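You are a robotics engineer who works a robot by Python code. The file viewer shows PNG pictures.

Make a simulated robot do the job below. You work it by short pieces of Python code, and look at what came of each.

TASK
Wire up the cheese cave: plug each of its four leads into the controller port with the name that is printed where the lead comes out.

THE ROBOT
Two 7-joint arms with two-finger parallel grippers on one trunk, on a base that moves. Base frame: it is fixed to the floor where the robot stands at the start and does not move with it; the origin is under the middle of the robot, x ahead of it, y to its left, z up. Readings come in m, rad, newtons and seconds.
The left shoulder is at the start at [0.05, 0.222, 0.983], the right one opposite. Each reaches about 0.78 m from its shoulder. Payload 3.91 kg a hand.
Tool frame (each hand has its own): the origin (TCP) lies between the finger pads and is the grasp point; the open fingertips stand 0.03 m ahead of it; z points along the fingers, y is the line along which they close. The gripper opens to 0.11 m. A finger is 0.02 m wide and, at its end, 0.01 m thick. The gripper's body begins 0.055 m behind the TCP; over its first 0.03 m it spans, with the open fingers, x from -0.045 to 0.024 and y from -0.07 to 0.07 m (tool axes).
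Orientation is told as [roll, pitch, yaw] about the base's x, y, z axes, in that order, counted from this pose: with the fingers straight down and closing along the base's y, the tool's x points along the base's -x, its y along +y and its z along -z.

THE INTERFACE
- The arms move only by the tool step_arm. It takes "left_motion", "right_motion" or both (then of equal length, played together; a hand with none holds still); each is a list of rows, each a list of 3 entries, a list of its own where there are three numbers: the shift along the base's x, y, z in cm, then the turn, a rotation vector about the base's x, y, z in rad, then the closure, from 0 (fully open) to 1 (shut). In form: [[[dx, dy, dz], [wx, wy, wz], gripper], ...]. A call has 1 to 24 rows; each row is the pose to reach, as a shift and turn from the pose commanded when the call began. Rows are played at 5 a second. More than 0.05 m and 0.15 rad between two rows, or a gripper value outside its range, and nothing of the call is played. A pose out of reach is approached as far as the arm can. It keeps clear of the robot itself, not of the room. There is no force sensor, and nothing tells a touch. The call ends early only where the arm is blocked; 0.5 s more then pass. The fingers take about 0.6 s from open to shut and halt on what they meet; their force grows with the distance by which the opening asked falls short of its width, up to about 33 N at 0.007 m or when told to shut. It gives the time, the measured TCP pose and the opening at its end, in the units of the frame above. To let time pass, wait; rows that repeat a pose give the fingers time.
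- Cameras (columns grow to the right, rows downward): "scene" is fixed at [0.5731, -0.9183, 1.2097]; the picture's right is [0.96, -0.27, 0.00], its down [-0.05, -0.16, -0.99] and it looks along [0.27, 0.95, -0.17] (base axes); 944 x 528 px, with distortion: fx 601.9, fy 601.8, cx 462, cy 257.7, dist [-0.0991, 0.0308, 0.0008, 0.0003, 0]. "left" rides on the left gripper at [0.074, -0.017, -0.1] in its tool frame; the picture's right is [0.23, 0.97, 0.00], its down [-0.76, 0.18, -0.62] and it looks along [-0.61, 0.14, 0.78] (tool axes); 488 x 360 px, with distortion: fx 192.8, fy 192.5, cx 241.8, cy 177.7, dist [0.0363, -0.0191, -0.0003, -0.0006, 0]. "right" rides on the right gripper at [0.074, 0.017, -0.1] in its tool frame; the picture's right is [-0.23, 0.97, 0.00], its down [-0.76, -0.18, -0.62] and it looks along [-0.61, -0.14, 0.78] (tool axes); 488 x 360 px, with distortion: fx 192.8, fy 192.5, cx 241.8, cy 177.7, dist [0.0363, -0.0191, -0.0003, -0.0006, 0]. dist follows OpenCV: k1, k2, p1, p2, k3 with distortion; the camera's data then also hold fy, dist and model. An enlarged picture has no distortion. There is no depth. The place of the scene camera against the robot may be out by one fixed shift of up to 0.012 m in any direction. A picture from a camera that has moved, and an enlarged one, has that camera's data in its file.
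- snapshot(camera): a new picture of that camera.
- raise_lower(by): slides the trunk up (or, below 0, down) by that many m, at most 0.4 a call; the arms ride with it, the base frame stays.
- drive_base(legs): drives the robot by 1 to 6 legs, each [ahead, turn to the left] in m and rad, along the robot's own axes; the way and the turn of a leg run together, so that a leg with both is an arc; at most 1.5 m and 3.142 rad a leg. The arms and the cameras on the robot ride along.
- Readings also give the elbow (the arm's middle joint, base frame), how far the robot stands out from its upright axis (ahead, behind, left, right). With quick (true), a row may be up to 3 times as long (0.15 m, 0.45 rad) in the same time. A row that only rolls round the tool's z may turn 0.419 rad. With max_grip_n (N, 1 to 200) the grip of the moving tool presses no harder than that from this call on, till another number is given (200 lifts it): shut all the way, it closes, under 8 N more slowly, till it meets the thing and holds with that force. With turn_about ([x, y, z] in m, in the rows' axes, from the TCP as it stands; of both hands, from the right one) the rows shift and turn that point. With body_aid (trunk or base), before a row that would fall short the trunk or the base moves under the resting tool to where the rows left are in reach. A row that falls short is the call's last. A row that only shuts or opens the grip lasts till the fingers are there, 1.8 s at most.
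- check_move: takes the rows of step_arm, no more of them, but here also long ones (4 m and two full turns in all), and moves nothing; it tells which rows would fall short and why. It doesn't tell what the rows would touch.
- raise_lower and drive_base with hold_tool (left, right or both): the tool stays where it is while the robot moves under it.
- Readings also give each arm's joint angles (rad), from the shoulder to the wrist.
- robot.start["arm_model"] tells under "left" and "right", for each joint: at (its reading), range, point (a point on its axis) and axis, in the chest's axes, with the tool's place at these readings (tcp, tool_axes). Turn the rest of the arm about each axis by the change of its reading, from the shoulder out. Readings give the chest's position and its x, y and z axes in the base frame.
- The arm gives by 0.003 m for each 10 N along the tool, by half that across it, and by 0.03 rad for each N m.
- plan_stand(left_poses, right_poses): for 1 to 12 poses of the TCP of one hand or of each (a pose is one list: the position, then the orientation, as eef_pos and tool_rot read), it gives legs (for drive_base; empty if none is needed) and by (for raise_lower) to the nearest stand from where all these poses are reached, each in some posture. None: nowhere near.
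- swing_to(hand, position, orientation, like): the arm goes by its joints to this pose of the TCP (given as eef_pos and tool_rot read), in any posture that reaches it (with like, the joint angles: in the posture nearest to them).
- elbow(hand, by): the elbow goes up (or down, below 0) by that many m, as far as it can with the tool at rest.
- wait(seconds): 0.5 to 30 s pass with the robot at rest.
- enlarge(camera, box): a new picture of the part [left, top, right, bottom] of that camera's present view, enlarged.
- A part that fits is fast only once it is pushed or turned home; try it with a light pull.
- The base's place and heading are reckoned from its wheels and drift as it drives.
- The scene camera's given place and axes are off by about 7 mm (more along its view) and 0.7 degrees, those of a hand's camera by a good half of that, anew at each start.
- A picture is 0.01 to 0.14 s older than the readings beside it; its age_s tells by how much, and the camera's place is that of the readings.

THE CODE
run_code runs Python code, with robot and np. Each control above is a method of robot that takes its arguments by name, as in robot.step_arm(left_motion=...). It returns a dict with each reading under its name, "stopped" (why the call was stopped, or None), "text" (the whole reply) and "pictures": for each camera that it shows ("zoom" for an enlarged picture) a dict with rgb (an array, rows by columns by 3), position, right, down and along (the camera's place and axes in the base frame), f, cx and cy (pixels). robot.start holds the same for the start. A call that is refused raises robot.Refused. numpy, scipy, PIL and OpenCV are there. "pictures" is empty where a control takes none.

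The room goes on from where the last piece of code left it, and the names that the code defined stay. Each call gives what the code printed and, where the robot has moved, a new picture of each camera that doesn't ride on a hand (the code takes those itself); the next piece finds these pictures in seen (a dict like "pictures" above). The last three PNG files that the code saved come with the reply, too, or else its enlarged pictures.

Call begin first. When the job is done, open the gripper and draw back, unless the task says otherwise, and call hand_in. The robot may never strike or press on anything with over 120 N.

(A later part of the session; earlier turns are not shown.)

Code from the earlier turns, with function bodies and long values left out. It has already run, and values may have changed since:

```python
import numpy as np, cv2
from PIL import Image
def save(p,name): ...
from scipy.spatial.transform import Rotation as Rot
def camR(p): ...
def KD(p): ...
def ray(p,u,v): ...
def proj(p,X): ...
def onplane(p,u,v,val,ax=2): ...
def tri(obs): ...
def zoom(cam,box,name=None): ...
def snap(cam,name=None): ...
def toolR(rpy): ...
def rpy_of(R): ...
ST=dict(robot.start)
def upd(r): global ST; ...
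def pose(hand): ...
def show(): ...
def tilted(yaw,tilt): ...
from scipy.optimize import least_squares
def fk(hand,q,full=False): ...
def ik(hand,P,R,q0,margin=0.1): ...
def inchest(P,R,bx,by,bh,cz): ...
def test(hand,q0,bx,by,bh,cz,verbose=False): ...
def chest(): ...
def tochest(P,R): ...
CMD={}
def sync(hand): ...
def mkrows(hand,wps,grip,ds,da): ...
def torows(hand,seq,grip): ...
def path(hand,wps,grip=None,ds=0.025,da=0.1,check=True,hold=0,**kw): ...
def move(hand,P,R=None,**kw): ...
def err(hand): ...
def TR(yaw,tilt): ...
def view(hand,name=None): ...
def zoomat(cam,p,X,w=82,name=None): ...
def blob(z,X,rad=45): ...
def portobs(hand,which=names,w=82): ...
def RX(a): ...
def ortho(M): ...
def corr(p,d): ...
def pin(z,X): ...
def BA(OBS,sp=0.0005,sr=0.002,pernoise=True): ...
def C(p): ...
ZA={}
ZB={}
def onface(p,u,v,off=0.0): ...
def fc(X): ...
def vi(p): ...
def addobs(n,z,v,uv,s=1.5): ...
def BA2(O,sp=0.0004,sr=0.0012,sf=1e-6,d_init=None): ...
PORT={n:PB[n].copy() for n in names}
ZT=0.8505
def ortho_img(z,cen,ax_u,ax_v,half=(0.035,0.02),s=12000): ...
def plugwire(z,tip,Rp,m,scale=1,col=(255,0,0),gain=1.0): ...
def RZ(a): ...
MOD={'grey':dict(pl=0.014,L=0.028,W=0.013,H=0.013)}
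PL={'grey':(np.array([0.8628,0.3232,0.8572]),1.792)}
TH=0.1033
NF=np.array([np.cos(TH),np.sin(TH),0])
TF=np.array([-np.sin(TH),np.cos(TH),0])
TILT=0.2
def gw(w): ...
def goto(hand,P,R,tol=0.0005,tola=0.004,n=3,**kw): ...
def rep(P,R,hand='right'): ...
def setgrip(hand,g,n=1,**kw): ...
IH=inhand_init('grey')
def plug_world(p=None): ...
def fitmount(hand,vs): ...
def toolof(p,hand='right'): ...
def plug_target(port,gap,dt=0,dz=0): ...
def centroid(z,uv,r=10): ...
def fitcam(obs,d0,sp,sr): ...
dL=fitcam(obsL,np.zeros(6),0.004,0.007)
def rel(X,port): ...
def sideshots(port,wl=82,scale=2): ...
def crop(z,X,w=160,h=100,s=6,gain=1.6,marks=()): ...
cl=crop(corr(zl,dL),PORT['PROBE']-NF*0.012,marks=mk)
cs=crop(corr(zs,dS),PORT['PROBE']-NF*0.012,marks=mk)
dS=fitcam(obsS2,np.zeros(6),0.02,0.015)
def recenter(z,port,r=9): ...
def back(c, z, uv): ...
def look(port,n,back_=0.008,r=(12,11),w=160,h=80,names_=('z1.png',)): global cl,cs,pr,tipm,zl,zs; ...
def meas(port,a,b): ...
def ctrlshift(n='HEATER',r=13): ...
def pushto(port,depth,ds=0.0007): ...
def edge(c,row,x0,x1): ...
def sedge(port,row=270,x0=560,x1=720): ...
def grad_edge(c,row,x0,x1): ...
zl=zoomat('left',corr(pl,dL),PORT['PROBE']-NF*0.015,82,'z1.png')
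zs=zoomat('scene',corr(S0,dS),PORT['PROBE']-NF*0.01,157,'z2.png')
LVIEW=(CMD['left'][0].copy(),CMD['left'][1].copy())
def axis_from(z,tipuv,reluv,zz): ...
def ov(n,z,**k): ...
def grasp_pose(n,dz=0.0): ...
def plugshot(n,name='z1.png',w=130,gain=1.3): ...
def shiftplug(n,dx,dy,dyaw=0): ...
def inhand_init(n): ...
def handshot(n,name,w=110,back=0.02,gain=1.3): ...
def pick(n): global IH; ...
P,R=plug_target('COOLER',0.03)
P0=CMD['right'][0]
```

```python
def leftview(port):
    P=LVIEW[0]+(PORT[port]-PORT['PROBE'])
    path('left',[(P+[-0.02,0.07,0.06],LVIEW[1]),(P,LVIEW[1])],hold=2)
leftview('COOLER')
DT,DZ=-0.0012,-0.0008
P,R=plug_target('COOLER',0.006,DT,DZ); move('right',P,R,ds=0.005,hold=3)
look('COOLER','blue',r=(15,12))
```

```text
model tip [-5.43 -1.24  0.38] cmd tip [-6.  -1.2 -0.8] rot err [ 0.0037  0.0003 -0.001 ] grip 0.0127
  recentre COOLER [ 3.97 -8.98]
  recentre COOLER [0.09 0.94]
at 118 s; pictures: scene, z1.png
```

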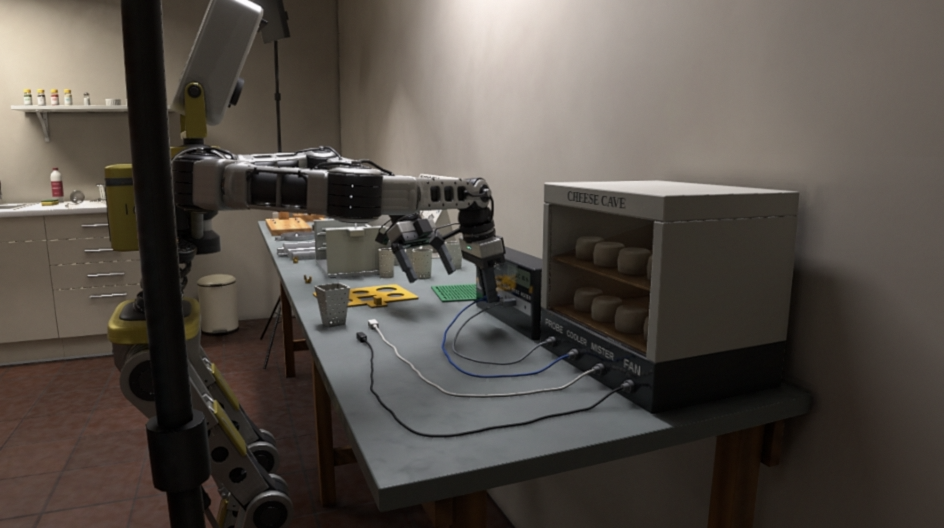

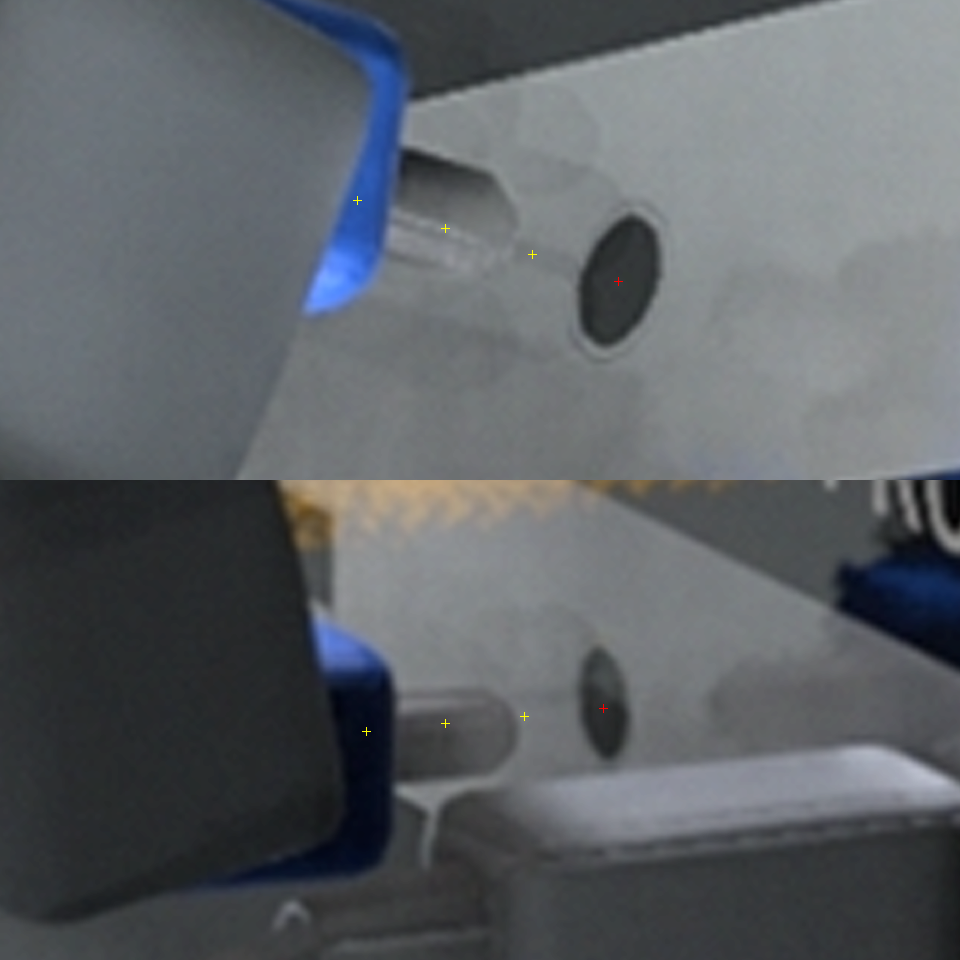

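```python
def meas2(port,a,b,pa=None,pb=None):
    c1,c2=dict(cl),dict(cs); Hh=cl['shown'].shape[0]
    if pa is not None: u=pin(c1,PORT[port]); c1['cx']+=pa[0]-u[0]; c1['cy']+=pa[1]-u[1]
    if pb is not None: u=pin(c2,PORT[port]); c2['cx']+=pb[0]-u[0]; c2['cy']+=pb[1]-Hh-u[1]
    X,e=tri([(c1,*a),(c2,b[0],b[1]-Hh)]); print('meas',rel(X,port).round(2),e); return X,c1,c2
Xt,c1,c2=meas2('COOLER',(516,233),(518,730),(619,281),(604,703))
def wide(port,n,Xt,c1,c2,pitch=0,yaw=0):
    ims=[]
    for c,z,d in ((c1,zl,dL),(c2,zs,dS)):
        zz=corr(z,d); s=c['f']/zz['f']
        c0=crop(zz,PORT[port]-NF*0.008,160,80)
        # carry the recentring over
        rawp=pin(zz,PORT[port]); g=np.asarray(c['rgb']).astype(np.float32).mean(2); 
        full=cv2.resize(np.asarray(z['rgb']),None,fx=1,fy=1).astype(np.float32).mean(2)
        small=cv2.resize(g,None,fx=1/s,fy=1/s,interpolation=cv2.INTER_AREA)
        loc=cv2.minMaxLoc(cv2.matchTemplate(full,small,cv2.TM_CCOEFF_NORMED))[3]
        zz['cx']=c['cx']/s+loc[0]; zz['cy']=c['cy']/s+loc[1]
        w=crop(zz,Xt-NF*0.024,240,110,4)
        ims.append(plugwire(w,Xt,RZ(TH+yaw)@Rot.from_euler('y',pitch).as_matrix(),MOD[n]))
    Image.fromarray(np.vstack(ims)).save('z2.png')
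wide('COOLER','blue',Xt,c1,c2)
```

```text
meas [-5.75 -0.62 -0.94] [0.0, 0.0]
at 118 s; pictures: z2.png
```

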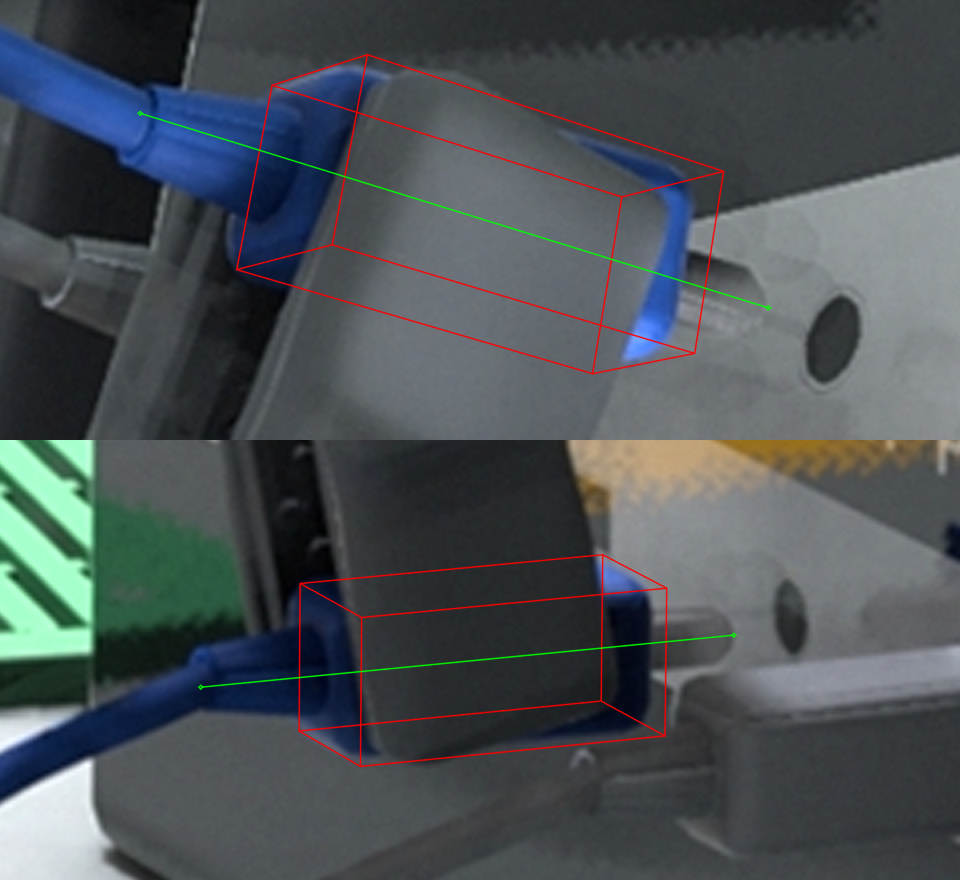

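```python
def setIH(Xt,pitch=0,yaw=0,roll=0):
    global IH,DT,DZ
    Pc,Rc=CMD['right']; Rp=RZ(TH+yaw)@Rot.from_euler('y',pitch).as_matrix()@RX(roll)
    IH=(Rc.T@(Xt-Pc),Rc.T@Rp); DT=DZ=0.0; print('IH',IH[0])
setIH(Xt,0.016)
P,R=plug_target('COOLER',0.003,DT,DZ); move('right',P,R,ds=0.002,hold=3)
look('COOLER','blue',r=(14,10))
```

```text
IH [-0.0268  0.0006  0.0318]
model tip [-2.77  0.3   0.43] cmd tip [-3.  0.  0.] rot err [-0.0016  0.0014 -0.0017] grip 0.0127
  recentre COOLER [ 4.1  -8.96]
  recentre COOLER [-0.61  1.06]
at 119 s; pictures: scene, z1.png
```

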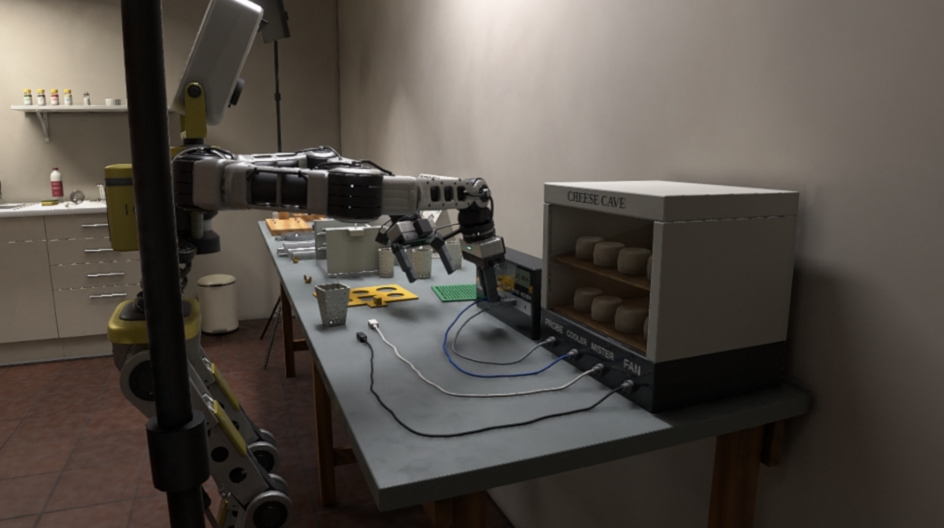

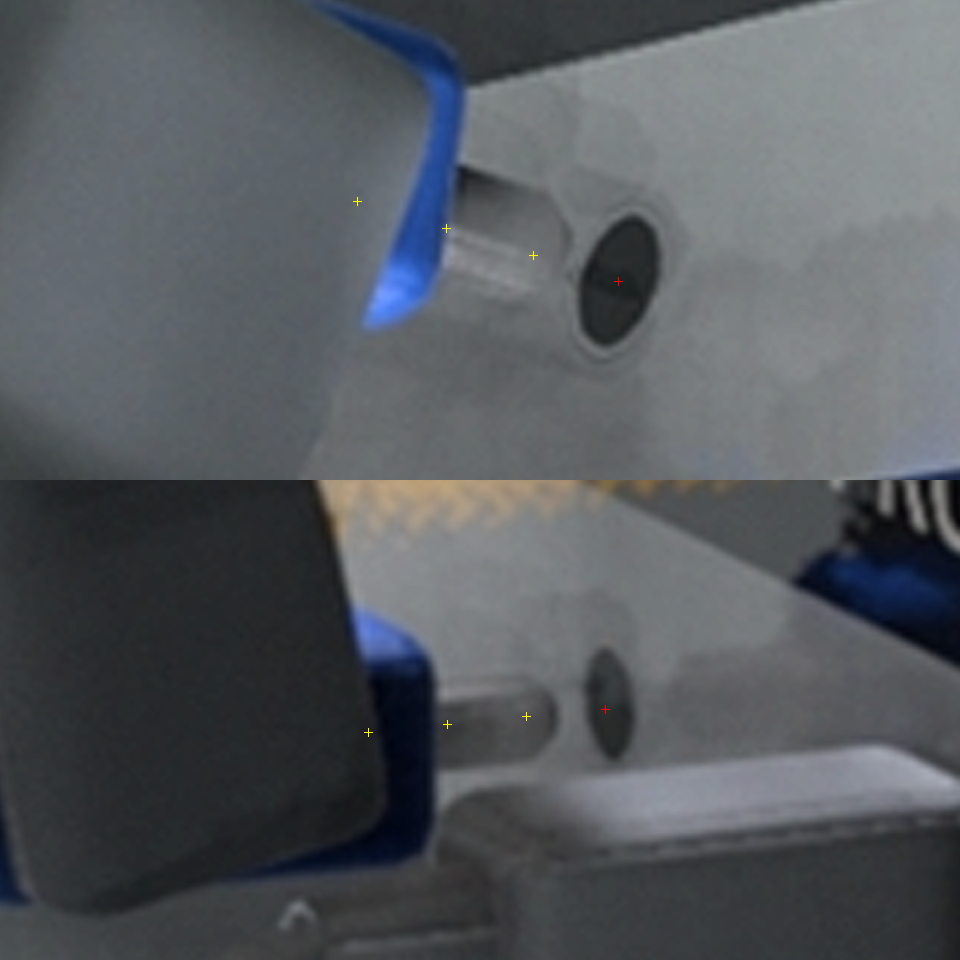

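```python
Xt,c1,c2=meas2('COOLER',(571,256),(558,716),(619,281),(610,703))
m=rel(Xt,'COOLER'); DT-=m[1]/1000; DZ-=m[2]/1000
P,R=plug_target('COOLER',0.002,DT,DZ); move('right',P,R,hold=3)
pushto('COOLER',0.004,ds=0.001)
look('COOLER','blue',r=None); ctrlshift()
```

```text
meas [-3.13  0.28 -0.47] [0.0001, 0.0001]
cmd 4.0 tip [4.18 0.77 0.06] rot [-0.0033  0.0083  0.0003]
model tip [4.27 0.72 0.05] cmd tip [ 4.   -0.28  0.47] rot err [-0.0035  0.0084  0.0002] grip 0.0127
controller shift px HEATER [ 0.18 -0.04]
at 123 s; pictures: scene, z1.png
```

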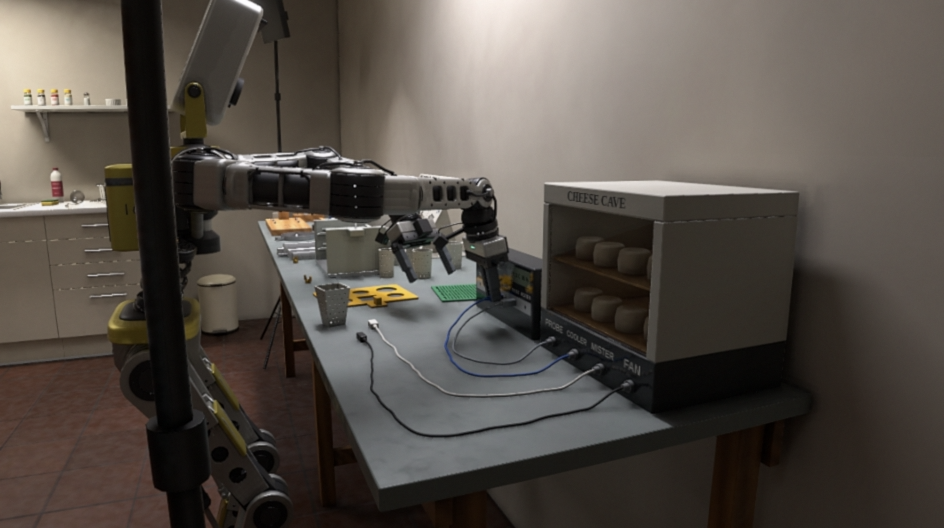

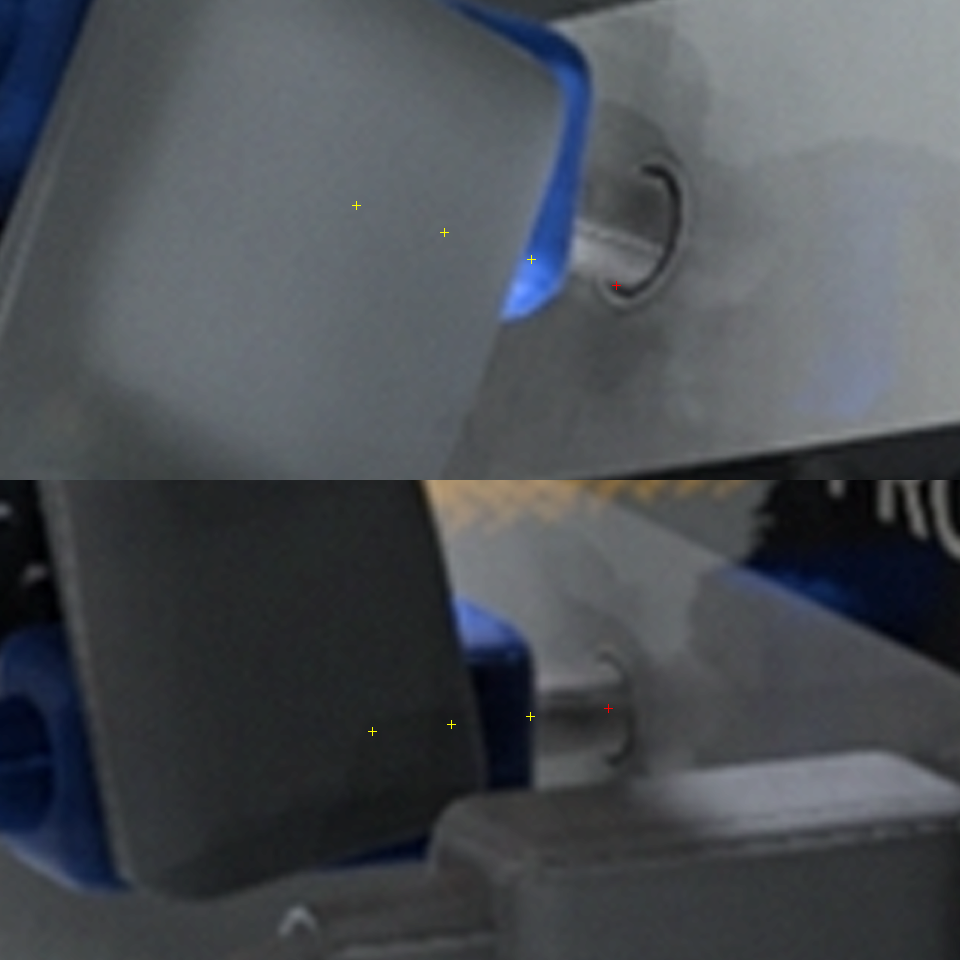

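```python
for dpt in (0.008,0.011,0.013,0.015):
    pushto('COOLER',dpt,ds=0.0008); c=sedge('COOLER'); print('edge',grad_edge(c,230,520,670))
look('COOLER','blue',r=None); ctrlshift()
```

```text
cmd 8.0 tip [ 4.43 -0.3   0.37] rot [-0.0022  0.0106  0.0007]
edge 560
cmd 11.0 tip [ 6.04 -0.28 -0.17] rot [-0.0027  0.0133 -0.0005]
edge 583
cmd 13.0 tip [ 9.89  0.76 -0.81] rot [-0.0007  0.0104  0.0003]
edge 635
cmd 15.0 tip [9.38 0.71 0.85] rot [-0.0019  0.0131 -0.001 ]
edge 643
model tip [9.37 0.69 0.84] cmd tip [15.   -0.28  0.47] rot err [-0.0021  0.0132 -0.001 ] grip 0.0127
controller shift px HEATER [ 0.2  -0.03]
at 128 s; pictures: scene, z1.png
```

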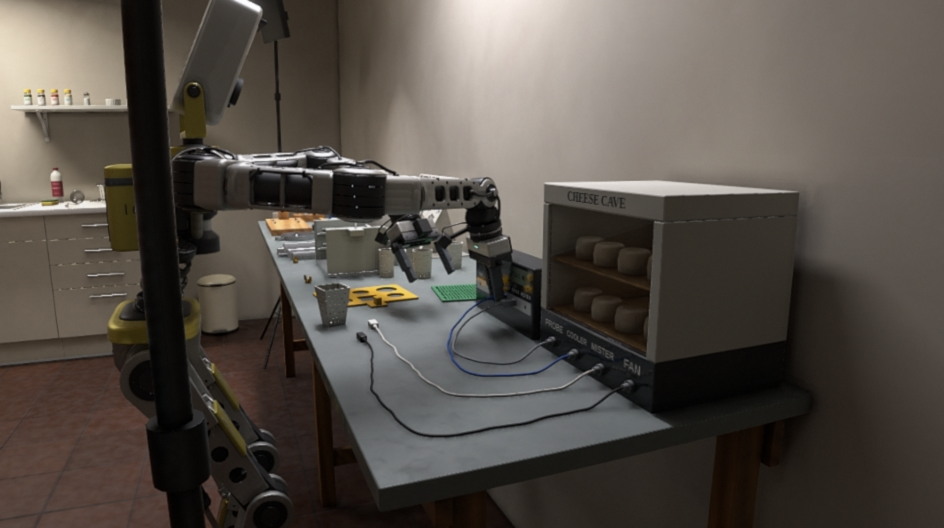

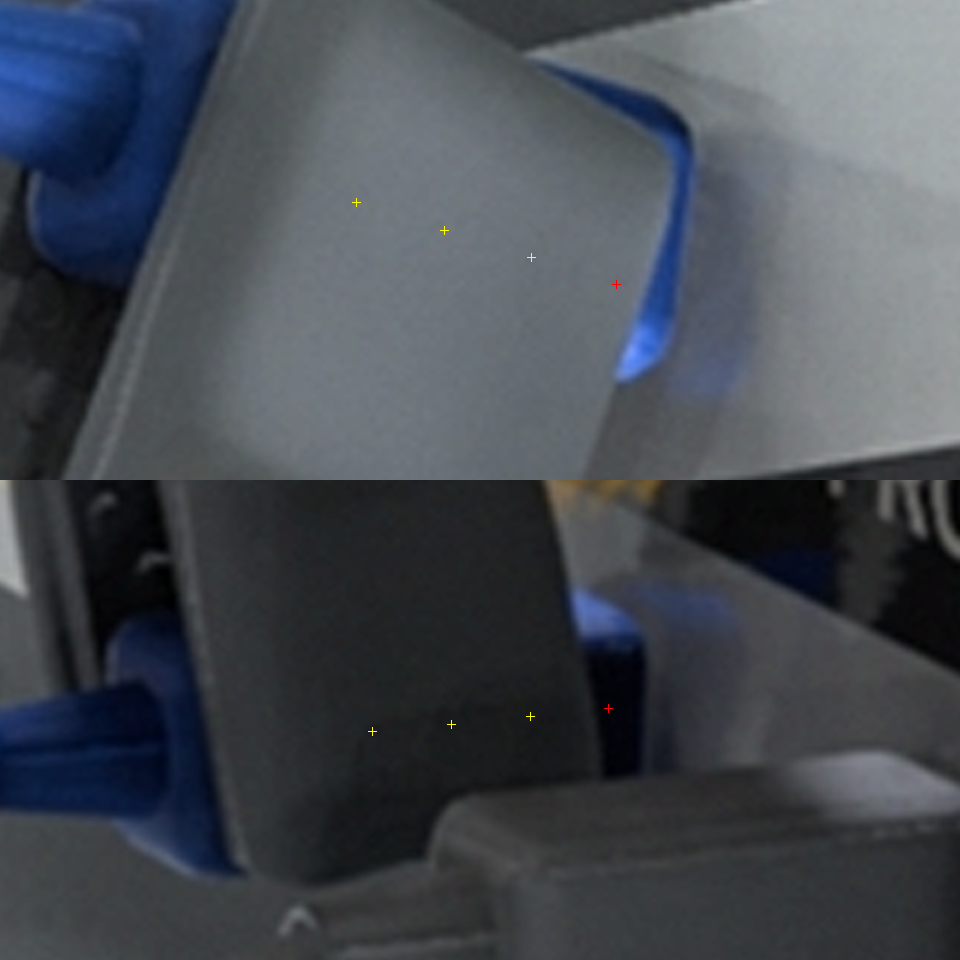

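```python
for dpt in (0.0165,0.010,0.0082,0.0098):
    pushto('COOLER',dpt,ds=0.001); c=sedge('COOLER'); print('edge',grad_edge(c,230,520,670))
```

```text
cmd 16.5 tip [9.39 0.74 0.83] rot [-0.002   0.0149 -0.0007]
edge 643
cmd 10.0 tip [10.56  0.65 -0.25] rot [0.0004 0.0005 0.0007]
edge 643
cmd 8.2 tip [10.38 -0.74 -0.17] rot [ 0.0021 -0.0049  0.    ]
edge 643
cmd 9.8 tip [11.46 -0.17  0.48] rot [ 0.0025 -0.0022  0.0019]
edge 643
at 133 s; pictures: scene, 366_zoom.png, 370_zoom.png, 374_zoom.png
```

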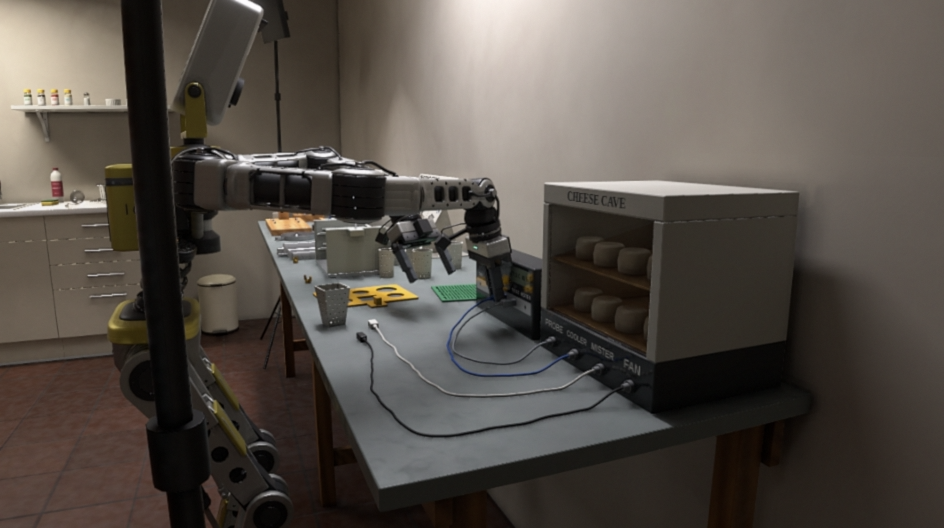

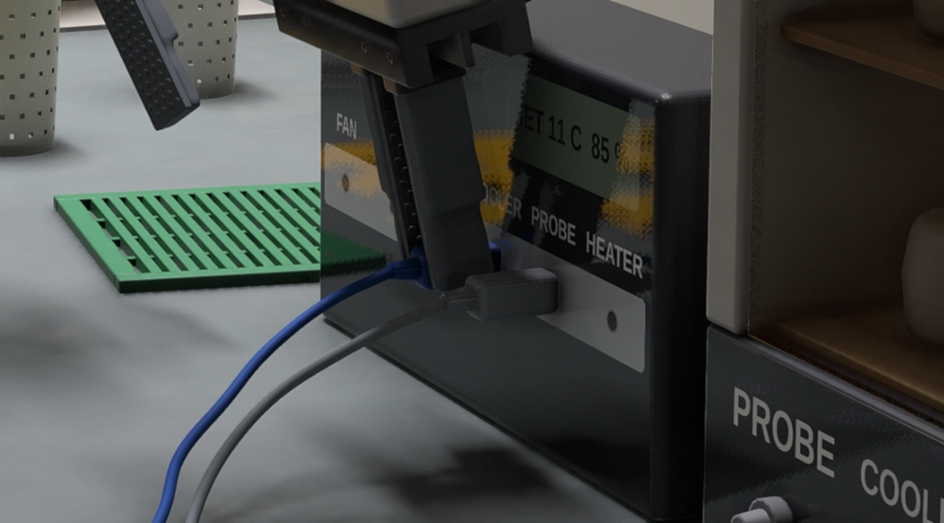

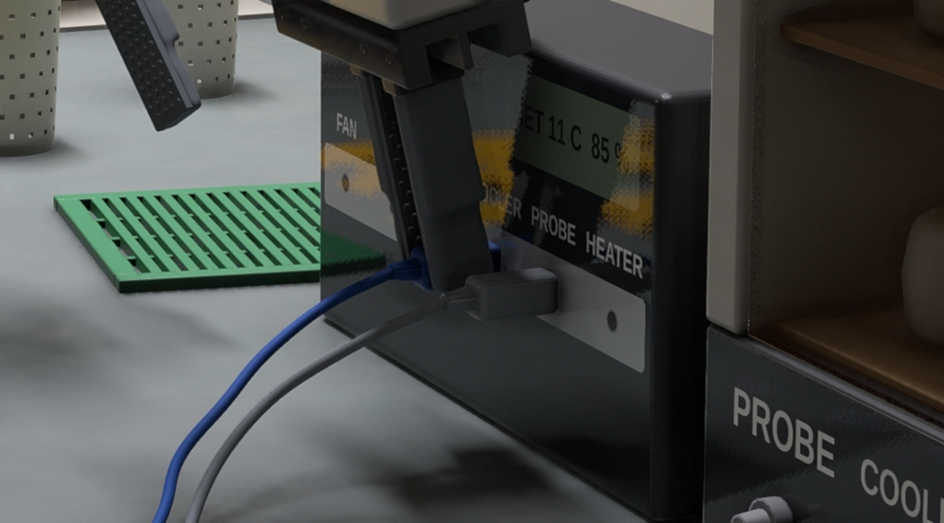

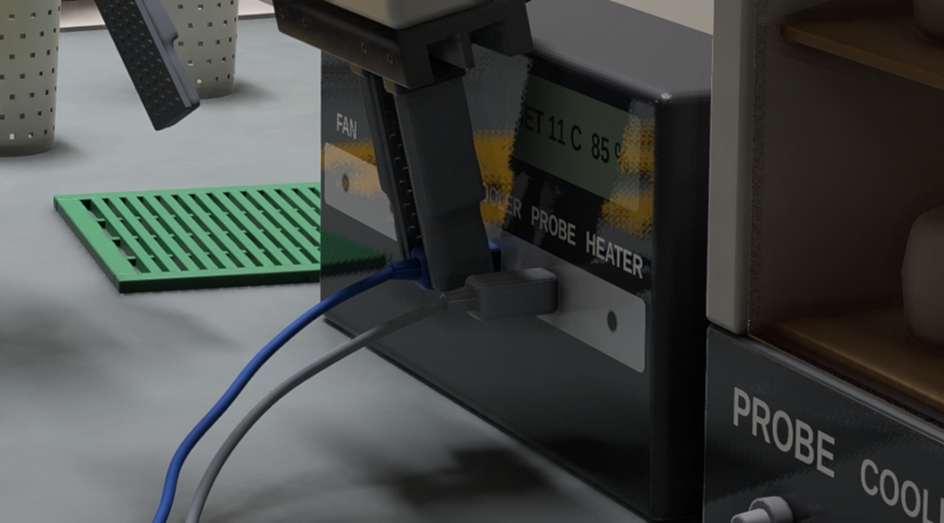

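```python
def release(w=0.025):
    setgrip('right',gw(w),3); print(ST['right_grip_width'])
    P,R=CMD['right']; move('right',P-R[:,2]*0.035-NF*0.002,ds=0.007,hold=2)
release()
pl=view('left','l.png'); zl=zoomat('left',corr(pl,dL),PORT['COOLER']+TF*0.01-NF*0.015,100)
zw=zoomat('left',corr(pl,dL),PL['white'][0],82)
Image.fromarray(np.hstack([zl['rgb'],zw['rgb']])).save('z1.png')
Image.fromarray(crop(corr(zw,dL),PL['white'][0],160,120,6,1.0)['shown']).save('z2.png')
```

```text
0.0247
at 135 s; pictures: scene, l.png, z1.png, z2.png
```

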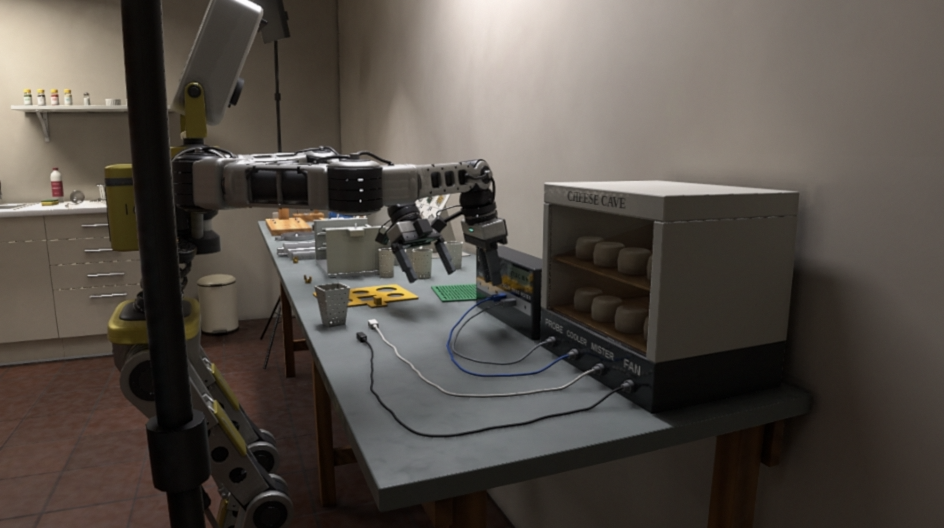

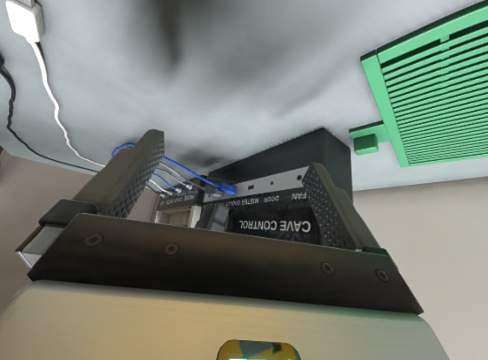

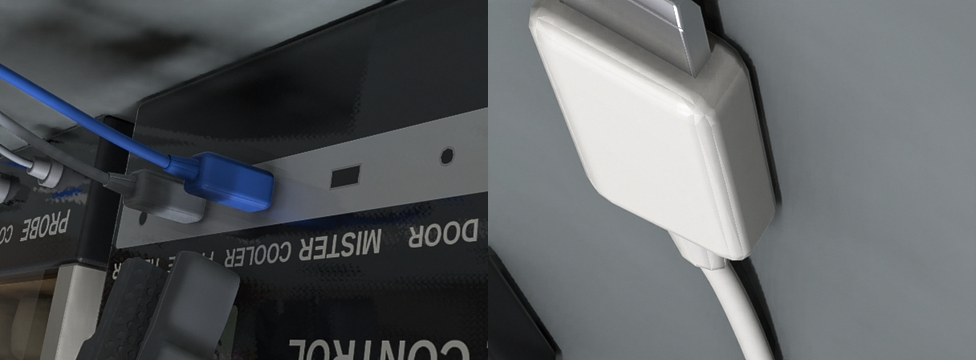

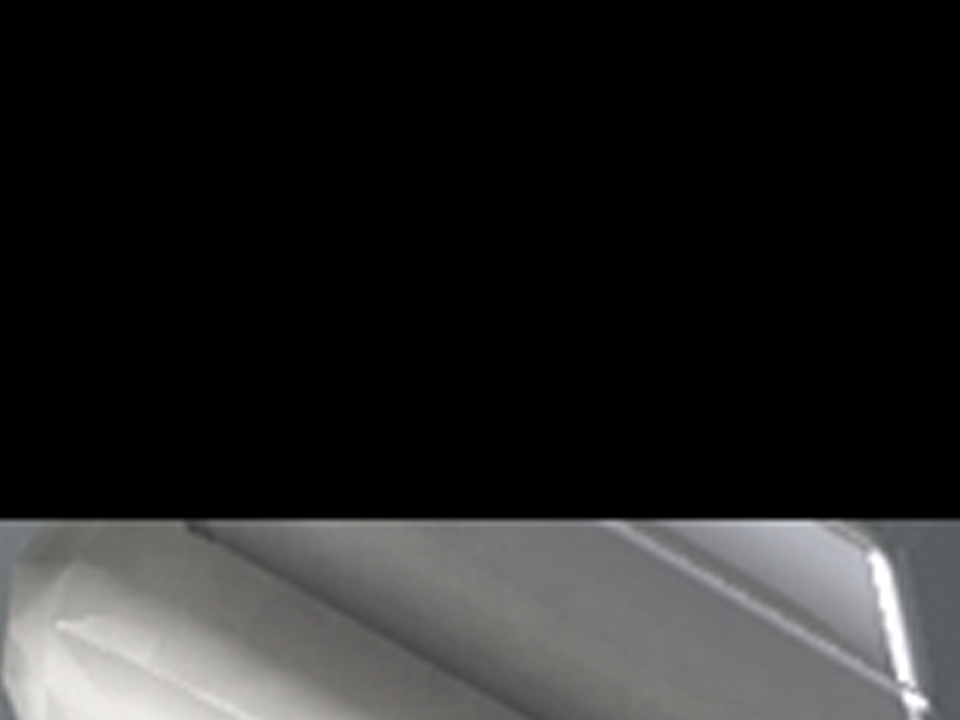

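```python
path('left',[([0.82,0.47,1.01],TR(-1.45,0.5))],hold=3)
pl=view('left'); zw=zoomat('left',corr(pl,dL),PL['white'][0],82)
Image.fromarray(crop(corr(zw,dL),PL['white'][0],240,160,4,1.0)['shown']).save('z2.png')
path('left',[([0.82,0.57,1.08],TR(-1.0,0.6))],hold=1)
P,R=grasp_pose('white',0.10)
path('right',[([0.92,0.22,1.0],TR(0.1,TILT)),(P,R)],grip=gw(0.034),hold=2)
P,R=grasp_pose('white',0.025); move('right',P,R,ds=0.012,hold=2)
zb=plugshot('white',gain=1.0); zoom('scene',[300,230,440,350],'z3.png');
```

```text
tool-cmd [ 0.4  1.  -0.4] tip in tool [-0.0211  0.0005  0.0543]
at 145 s; pictures: scene, z2.png, z1.png, z3.png
```

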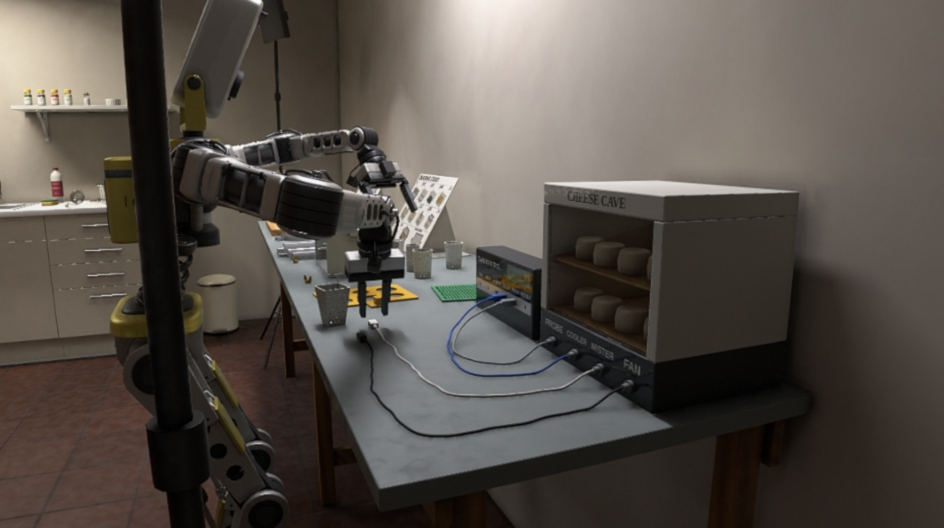

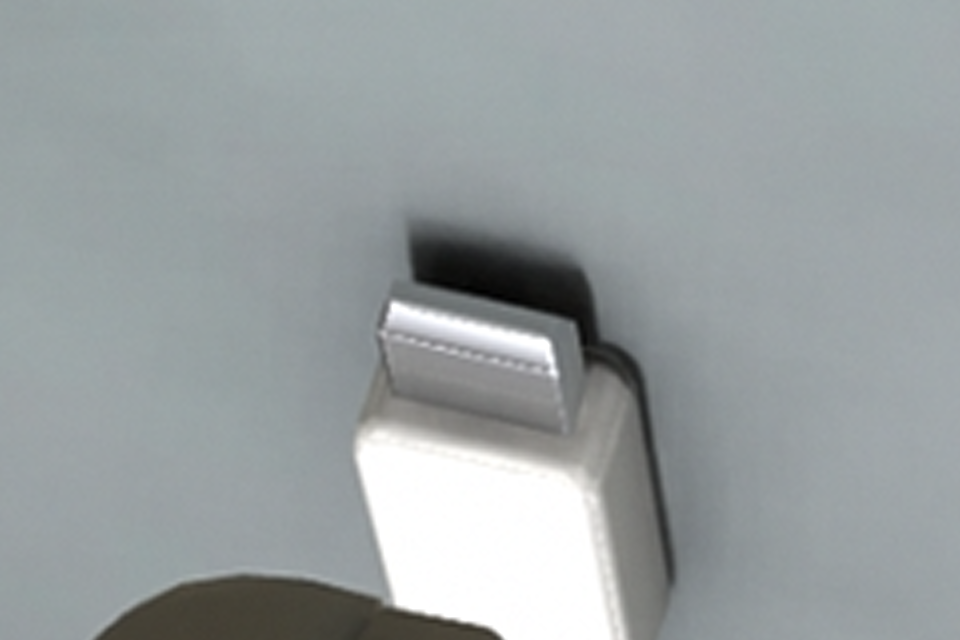

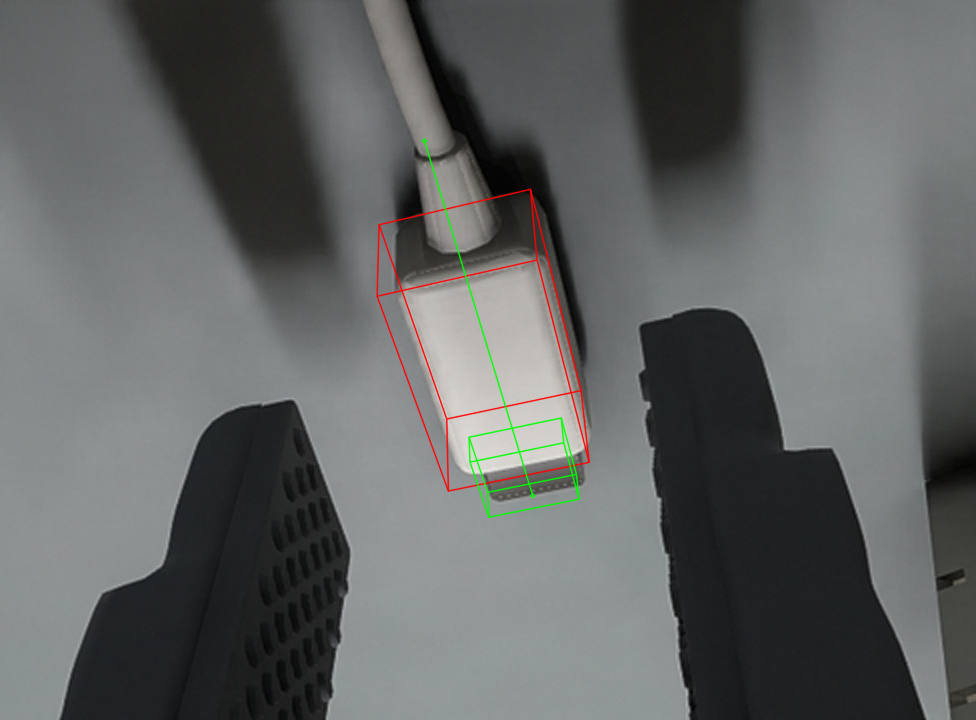

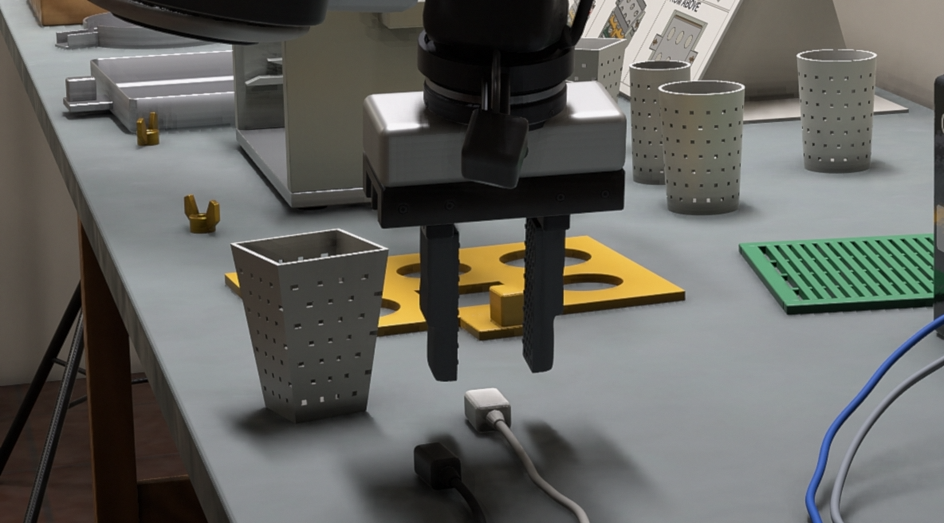

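```python
shiftplug('white',0,0.0006,-0.015); MOD['white']['W']=0.016
pick('white'); handshot('white','z1.png',gain=1.0)
P,R=plug_target('MISTER',0.03)
P0=CMD['right'][0]
path('right',[(P0+[0.015,0.0,0.035],CMD['right'][1]),([0.84,0.285,0.95],TR(0.9,TILT)),(P,R)],ds=0.015,da=0.1,hold=3)
print(ST['right_grip_width'])
Zs=zoom('scene',[310,250,610,430],'z3.png')
```

```text
grip 0.0159
[-0.0261  0.      0.0313]
grip 0.0159
0.0158
at 155 s; pictures: scene, z1.png, z3.png
```

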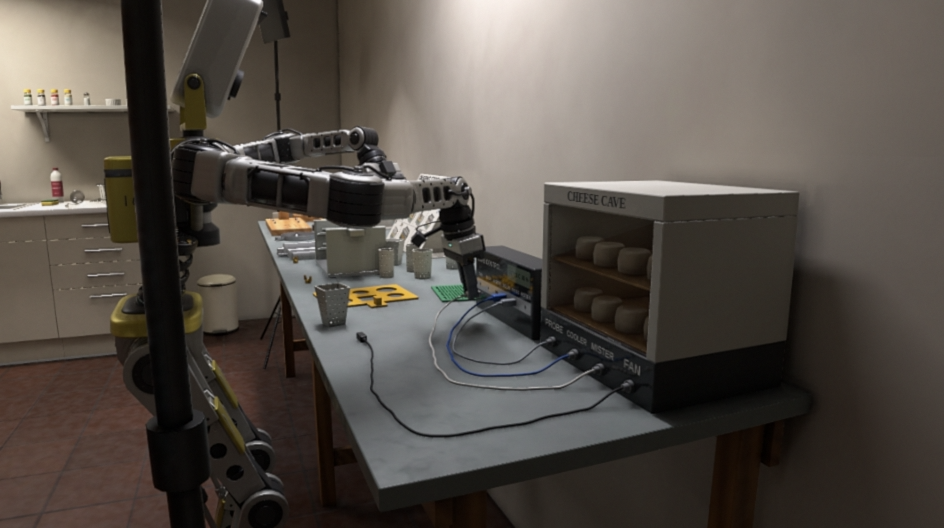

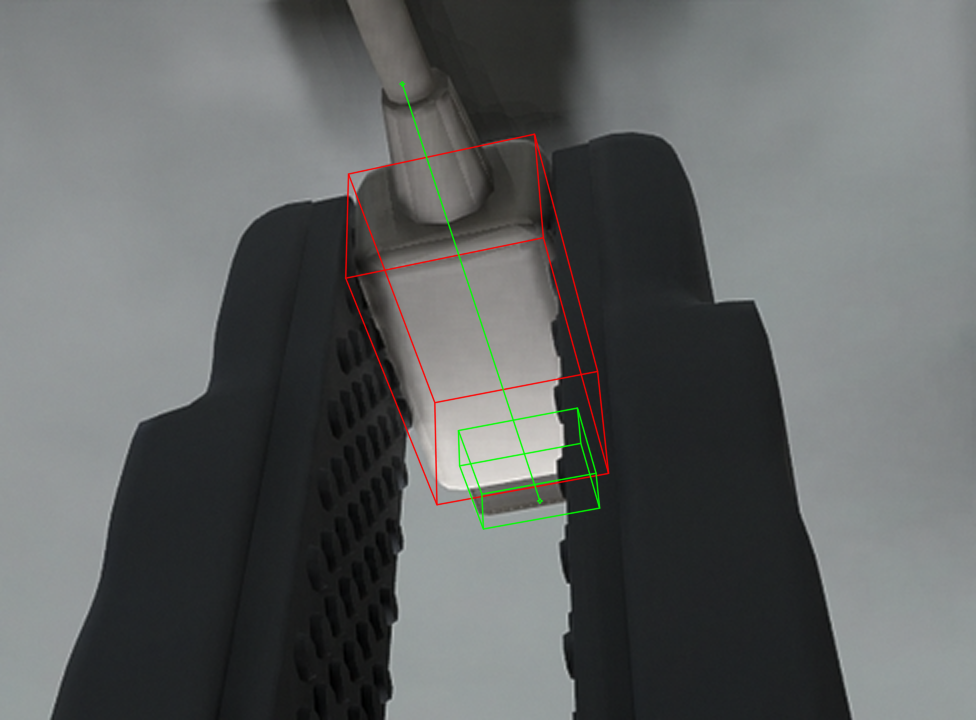

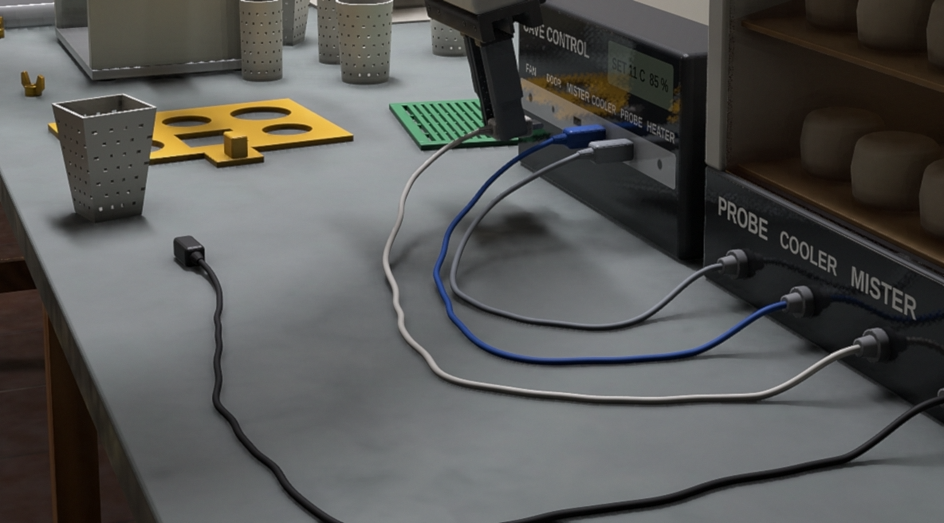

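```python
leftview('MISTER')
DT,DZ=-0.0006,0.0
P,R=plug_target('MISTER',0.007,DT,DZ); move('right',P,R,ds=0.005,hold=3)
look('MISTER','white',r=None,h=90)
```

```text
model tip [-6.19 -1.39  0.33] cmd tip [-7.  -0.6  0. ] rot err [-0.0017 -0.0086 -0.0004] grip 0.0158
at 160 s; pictures: scene, z1.png
```

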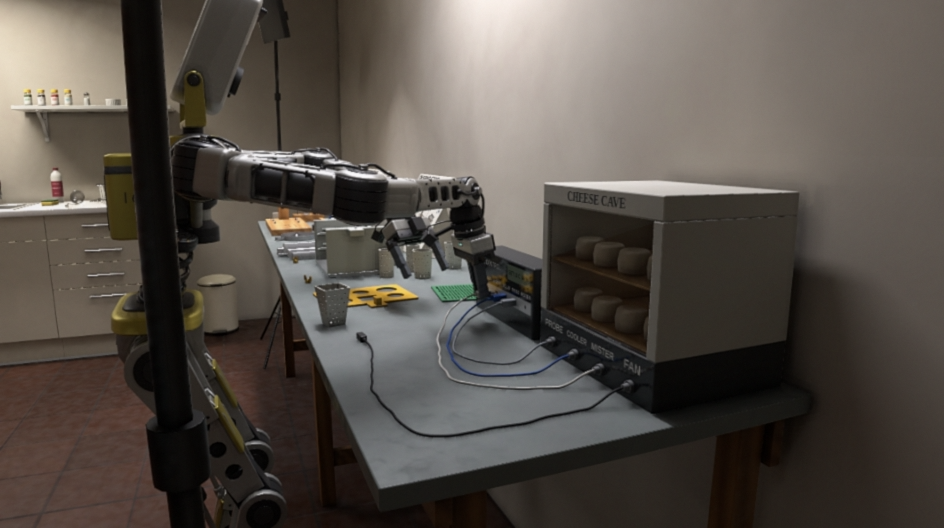

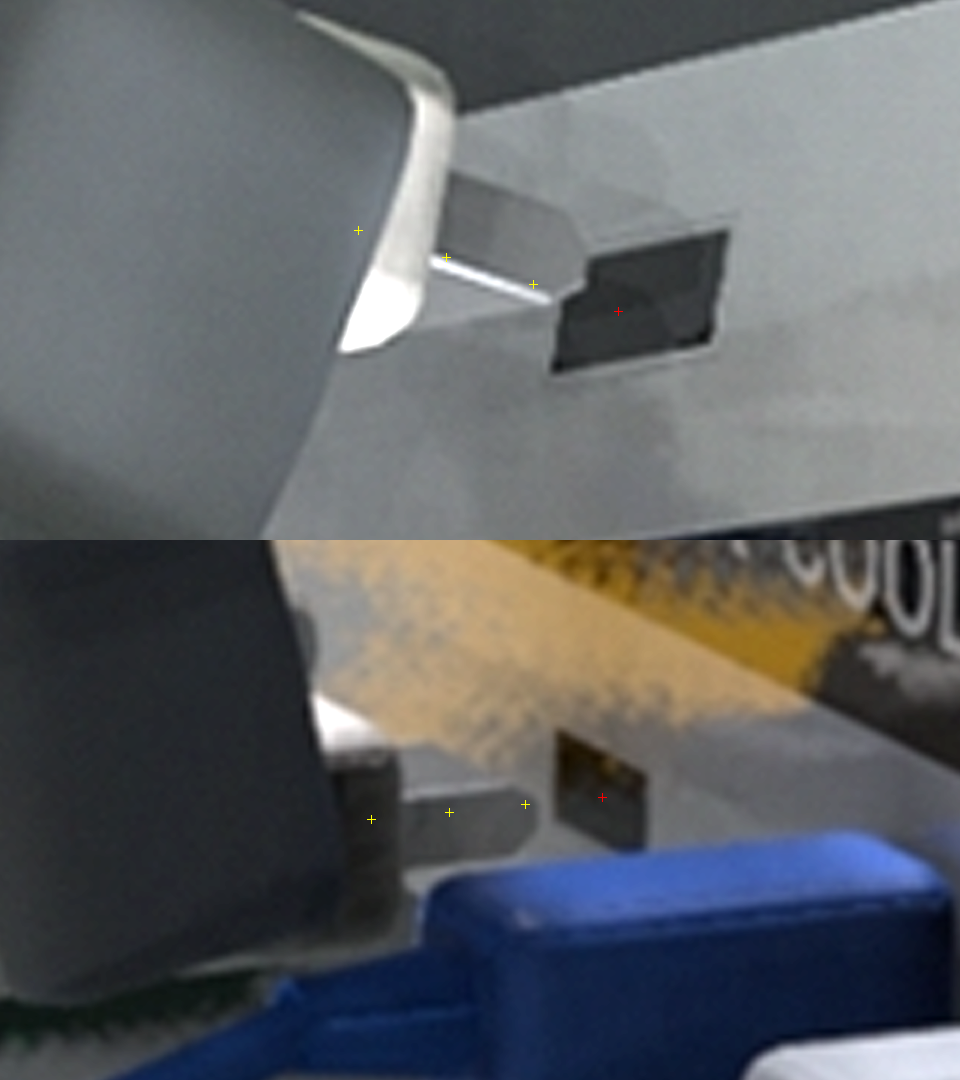

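```python
def meas_blade(port,a,b,pa,pb,hw=0.006):
    c1,c2=dict(cl),dict(cs); Hh=cl['shown'].shape[0]
    u=pin(c1,PORT[port]); c1['cx']+=pa[0]-u[0]; c1['cy']+=pa[1]-u[1]
    u=pin(c2,PORT[port]); c2['cx']+=pb[0]-u[0]; c2['cy']+=pb[1]-Hh-u[1]
    s=least_squares(lambda X: np.r_[pin(c1,X+TF*hw)-a,pin(c2,X-TF*hw)-[b[0],b[1]-Hh]],PORT[port],x_scale=1e-3)
    print('blade',rel(s.x,port).round(2),s.fun.round(1)); return s.x,c1,c2
for hw in (0.0055,0.006): Xb,c1,c2=meas_blade('MISTER',(557,254.5),(512,819),(641,301),(601,792),hw)
print([fc(onface(c1,*uv))*1000-fc(PORT['MISTER'])*1000 for uv in [(729,230),(712,343),(551,374)]])
Xt=Xb+NF*0.0017
MOD['white'].update(pw=0.012,ph=0.0045)
wide('MISTER','white',Xt,c1,c2)
```

```text
blade [-8.43 -0.36  0.51] [-0.4 -1.4  0.7 -1.6]
blade [-8.7  -0.43  0.64] [-0.3 -1.1  0.6 -1.4]
[array([-0.1623,  6.7651, -2.616 ]), array([-0.1623,  6.7268,  2.8826]), array([-0.1623, -6.5963,  2.914 ])]
at 160 s; pictures: z2.png
```

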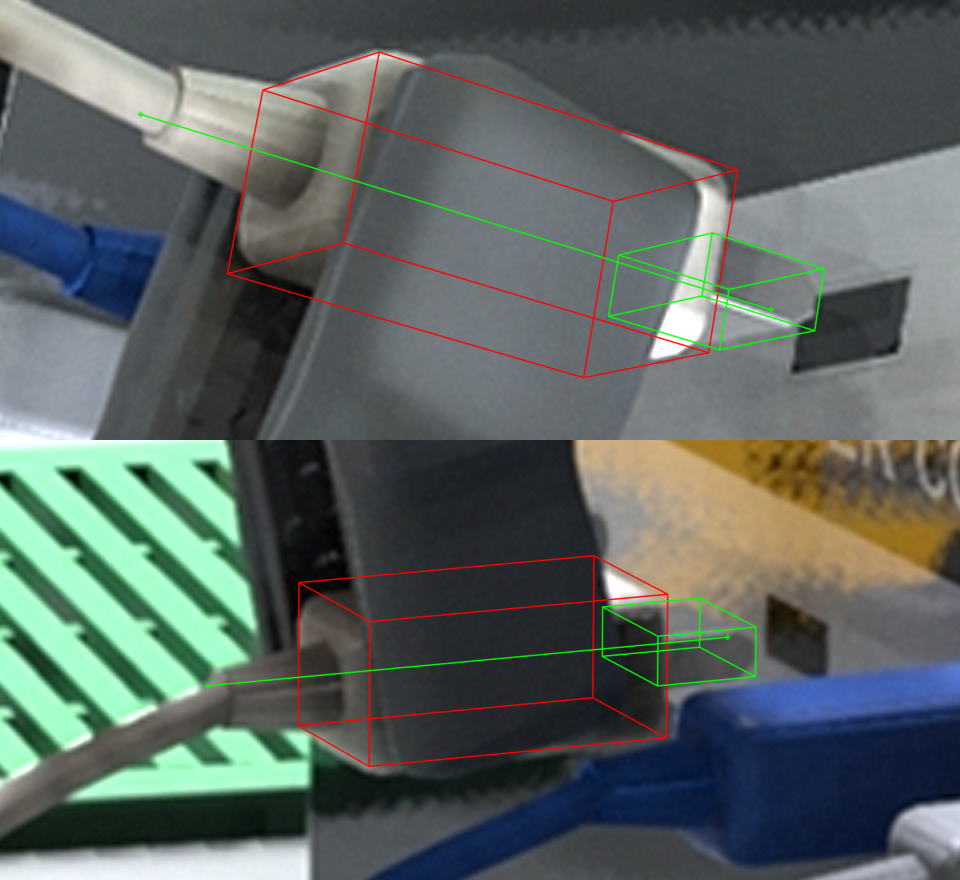

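```python
setIH(Xt,-0.025)
P,R=plug_target('MISTER',0.004,DT,DZ); move('right',P,R,ds=0.002,hold=3)
look('MISTER','white',r=None,h=90)
```

```text
IH [-0.0262  0.0002  0.0307]
model tip [-4.08  0.64  0.78] cmd tip [-4.  0.  0.] rot err [-0.0022 -0.0053 -0.002 ] grip 0.0158
at 161 s; pictures: scene, z1.png
```

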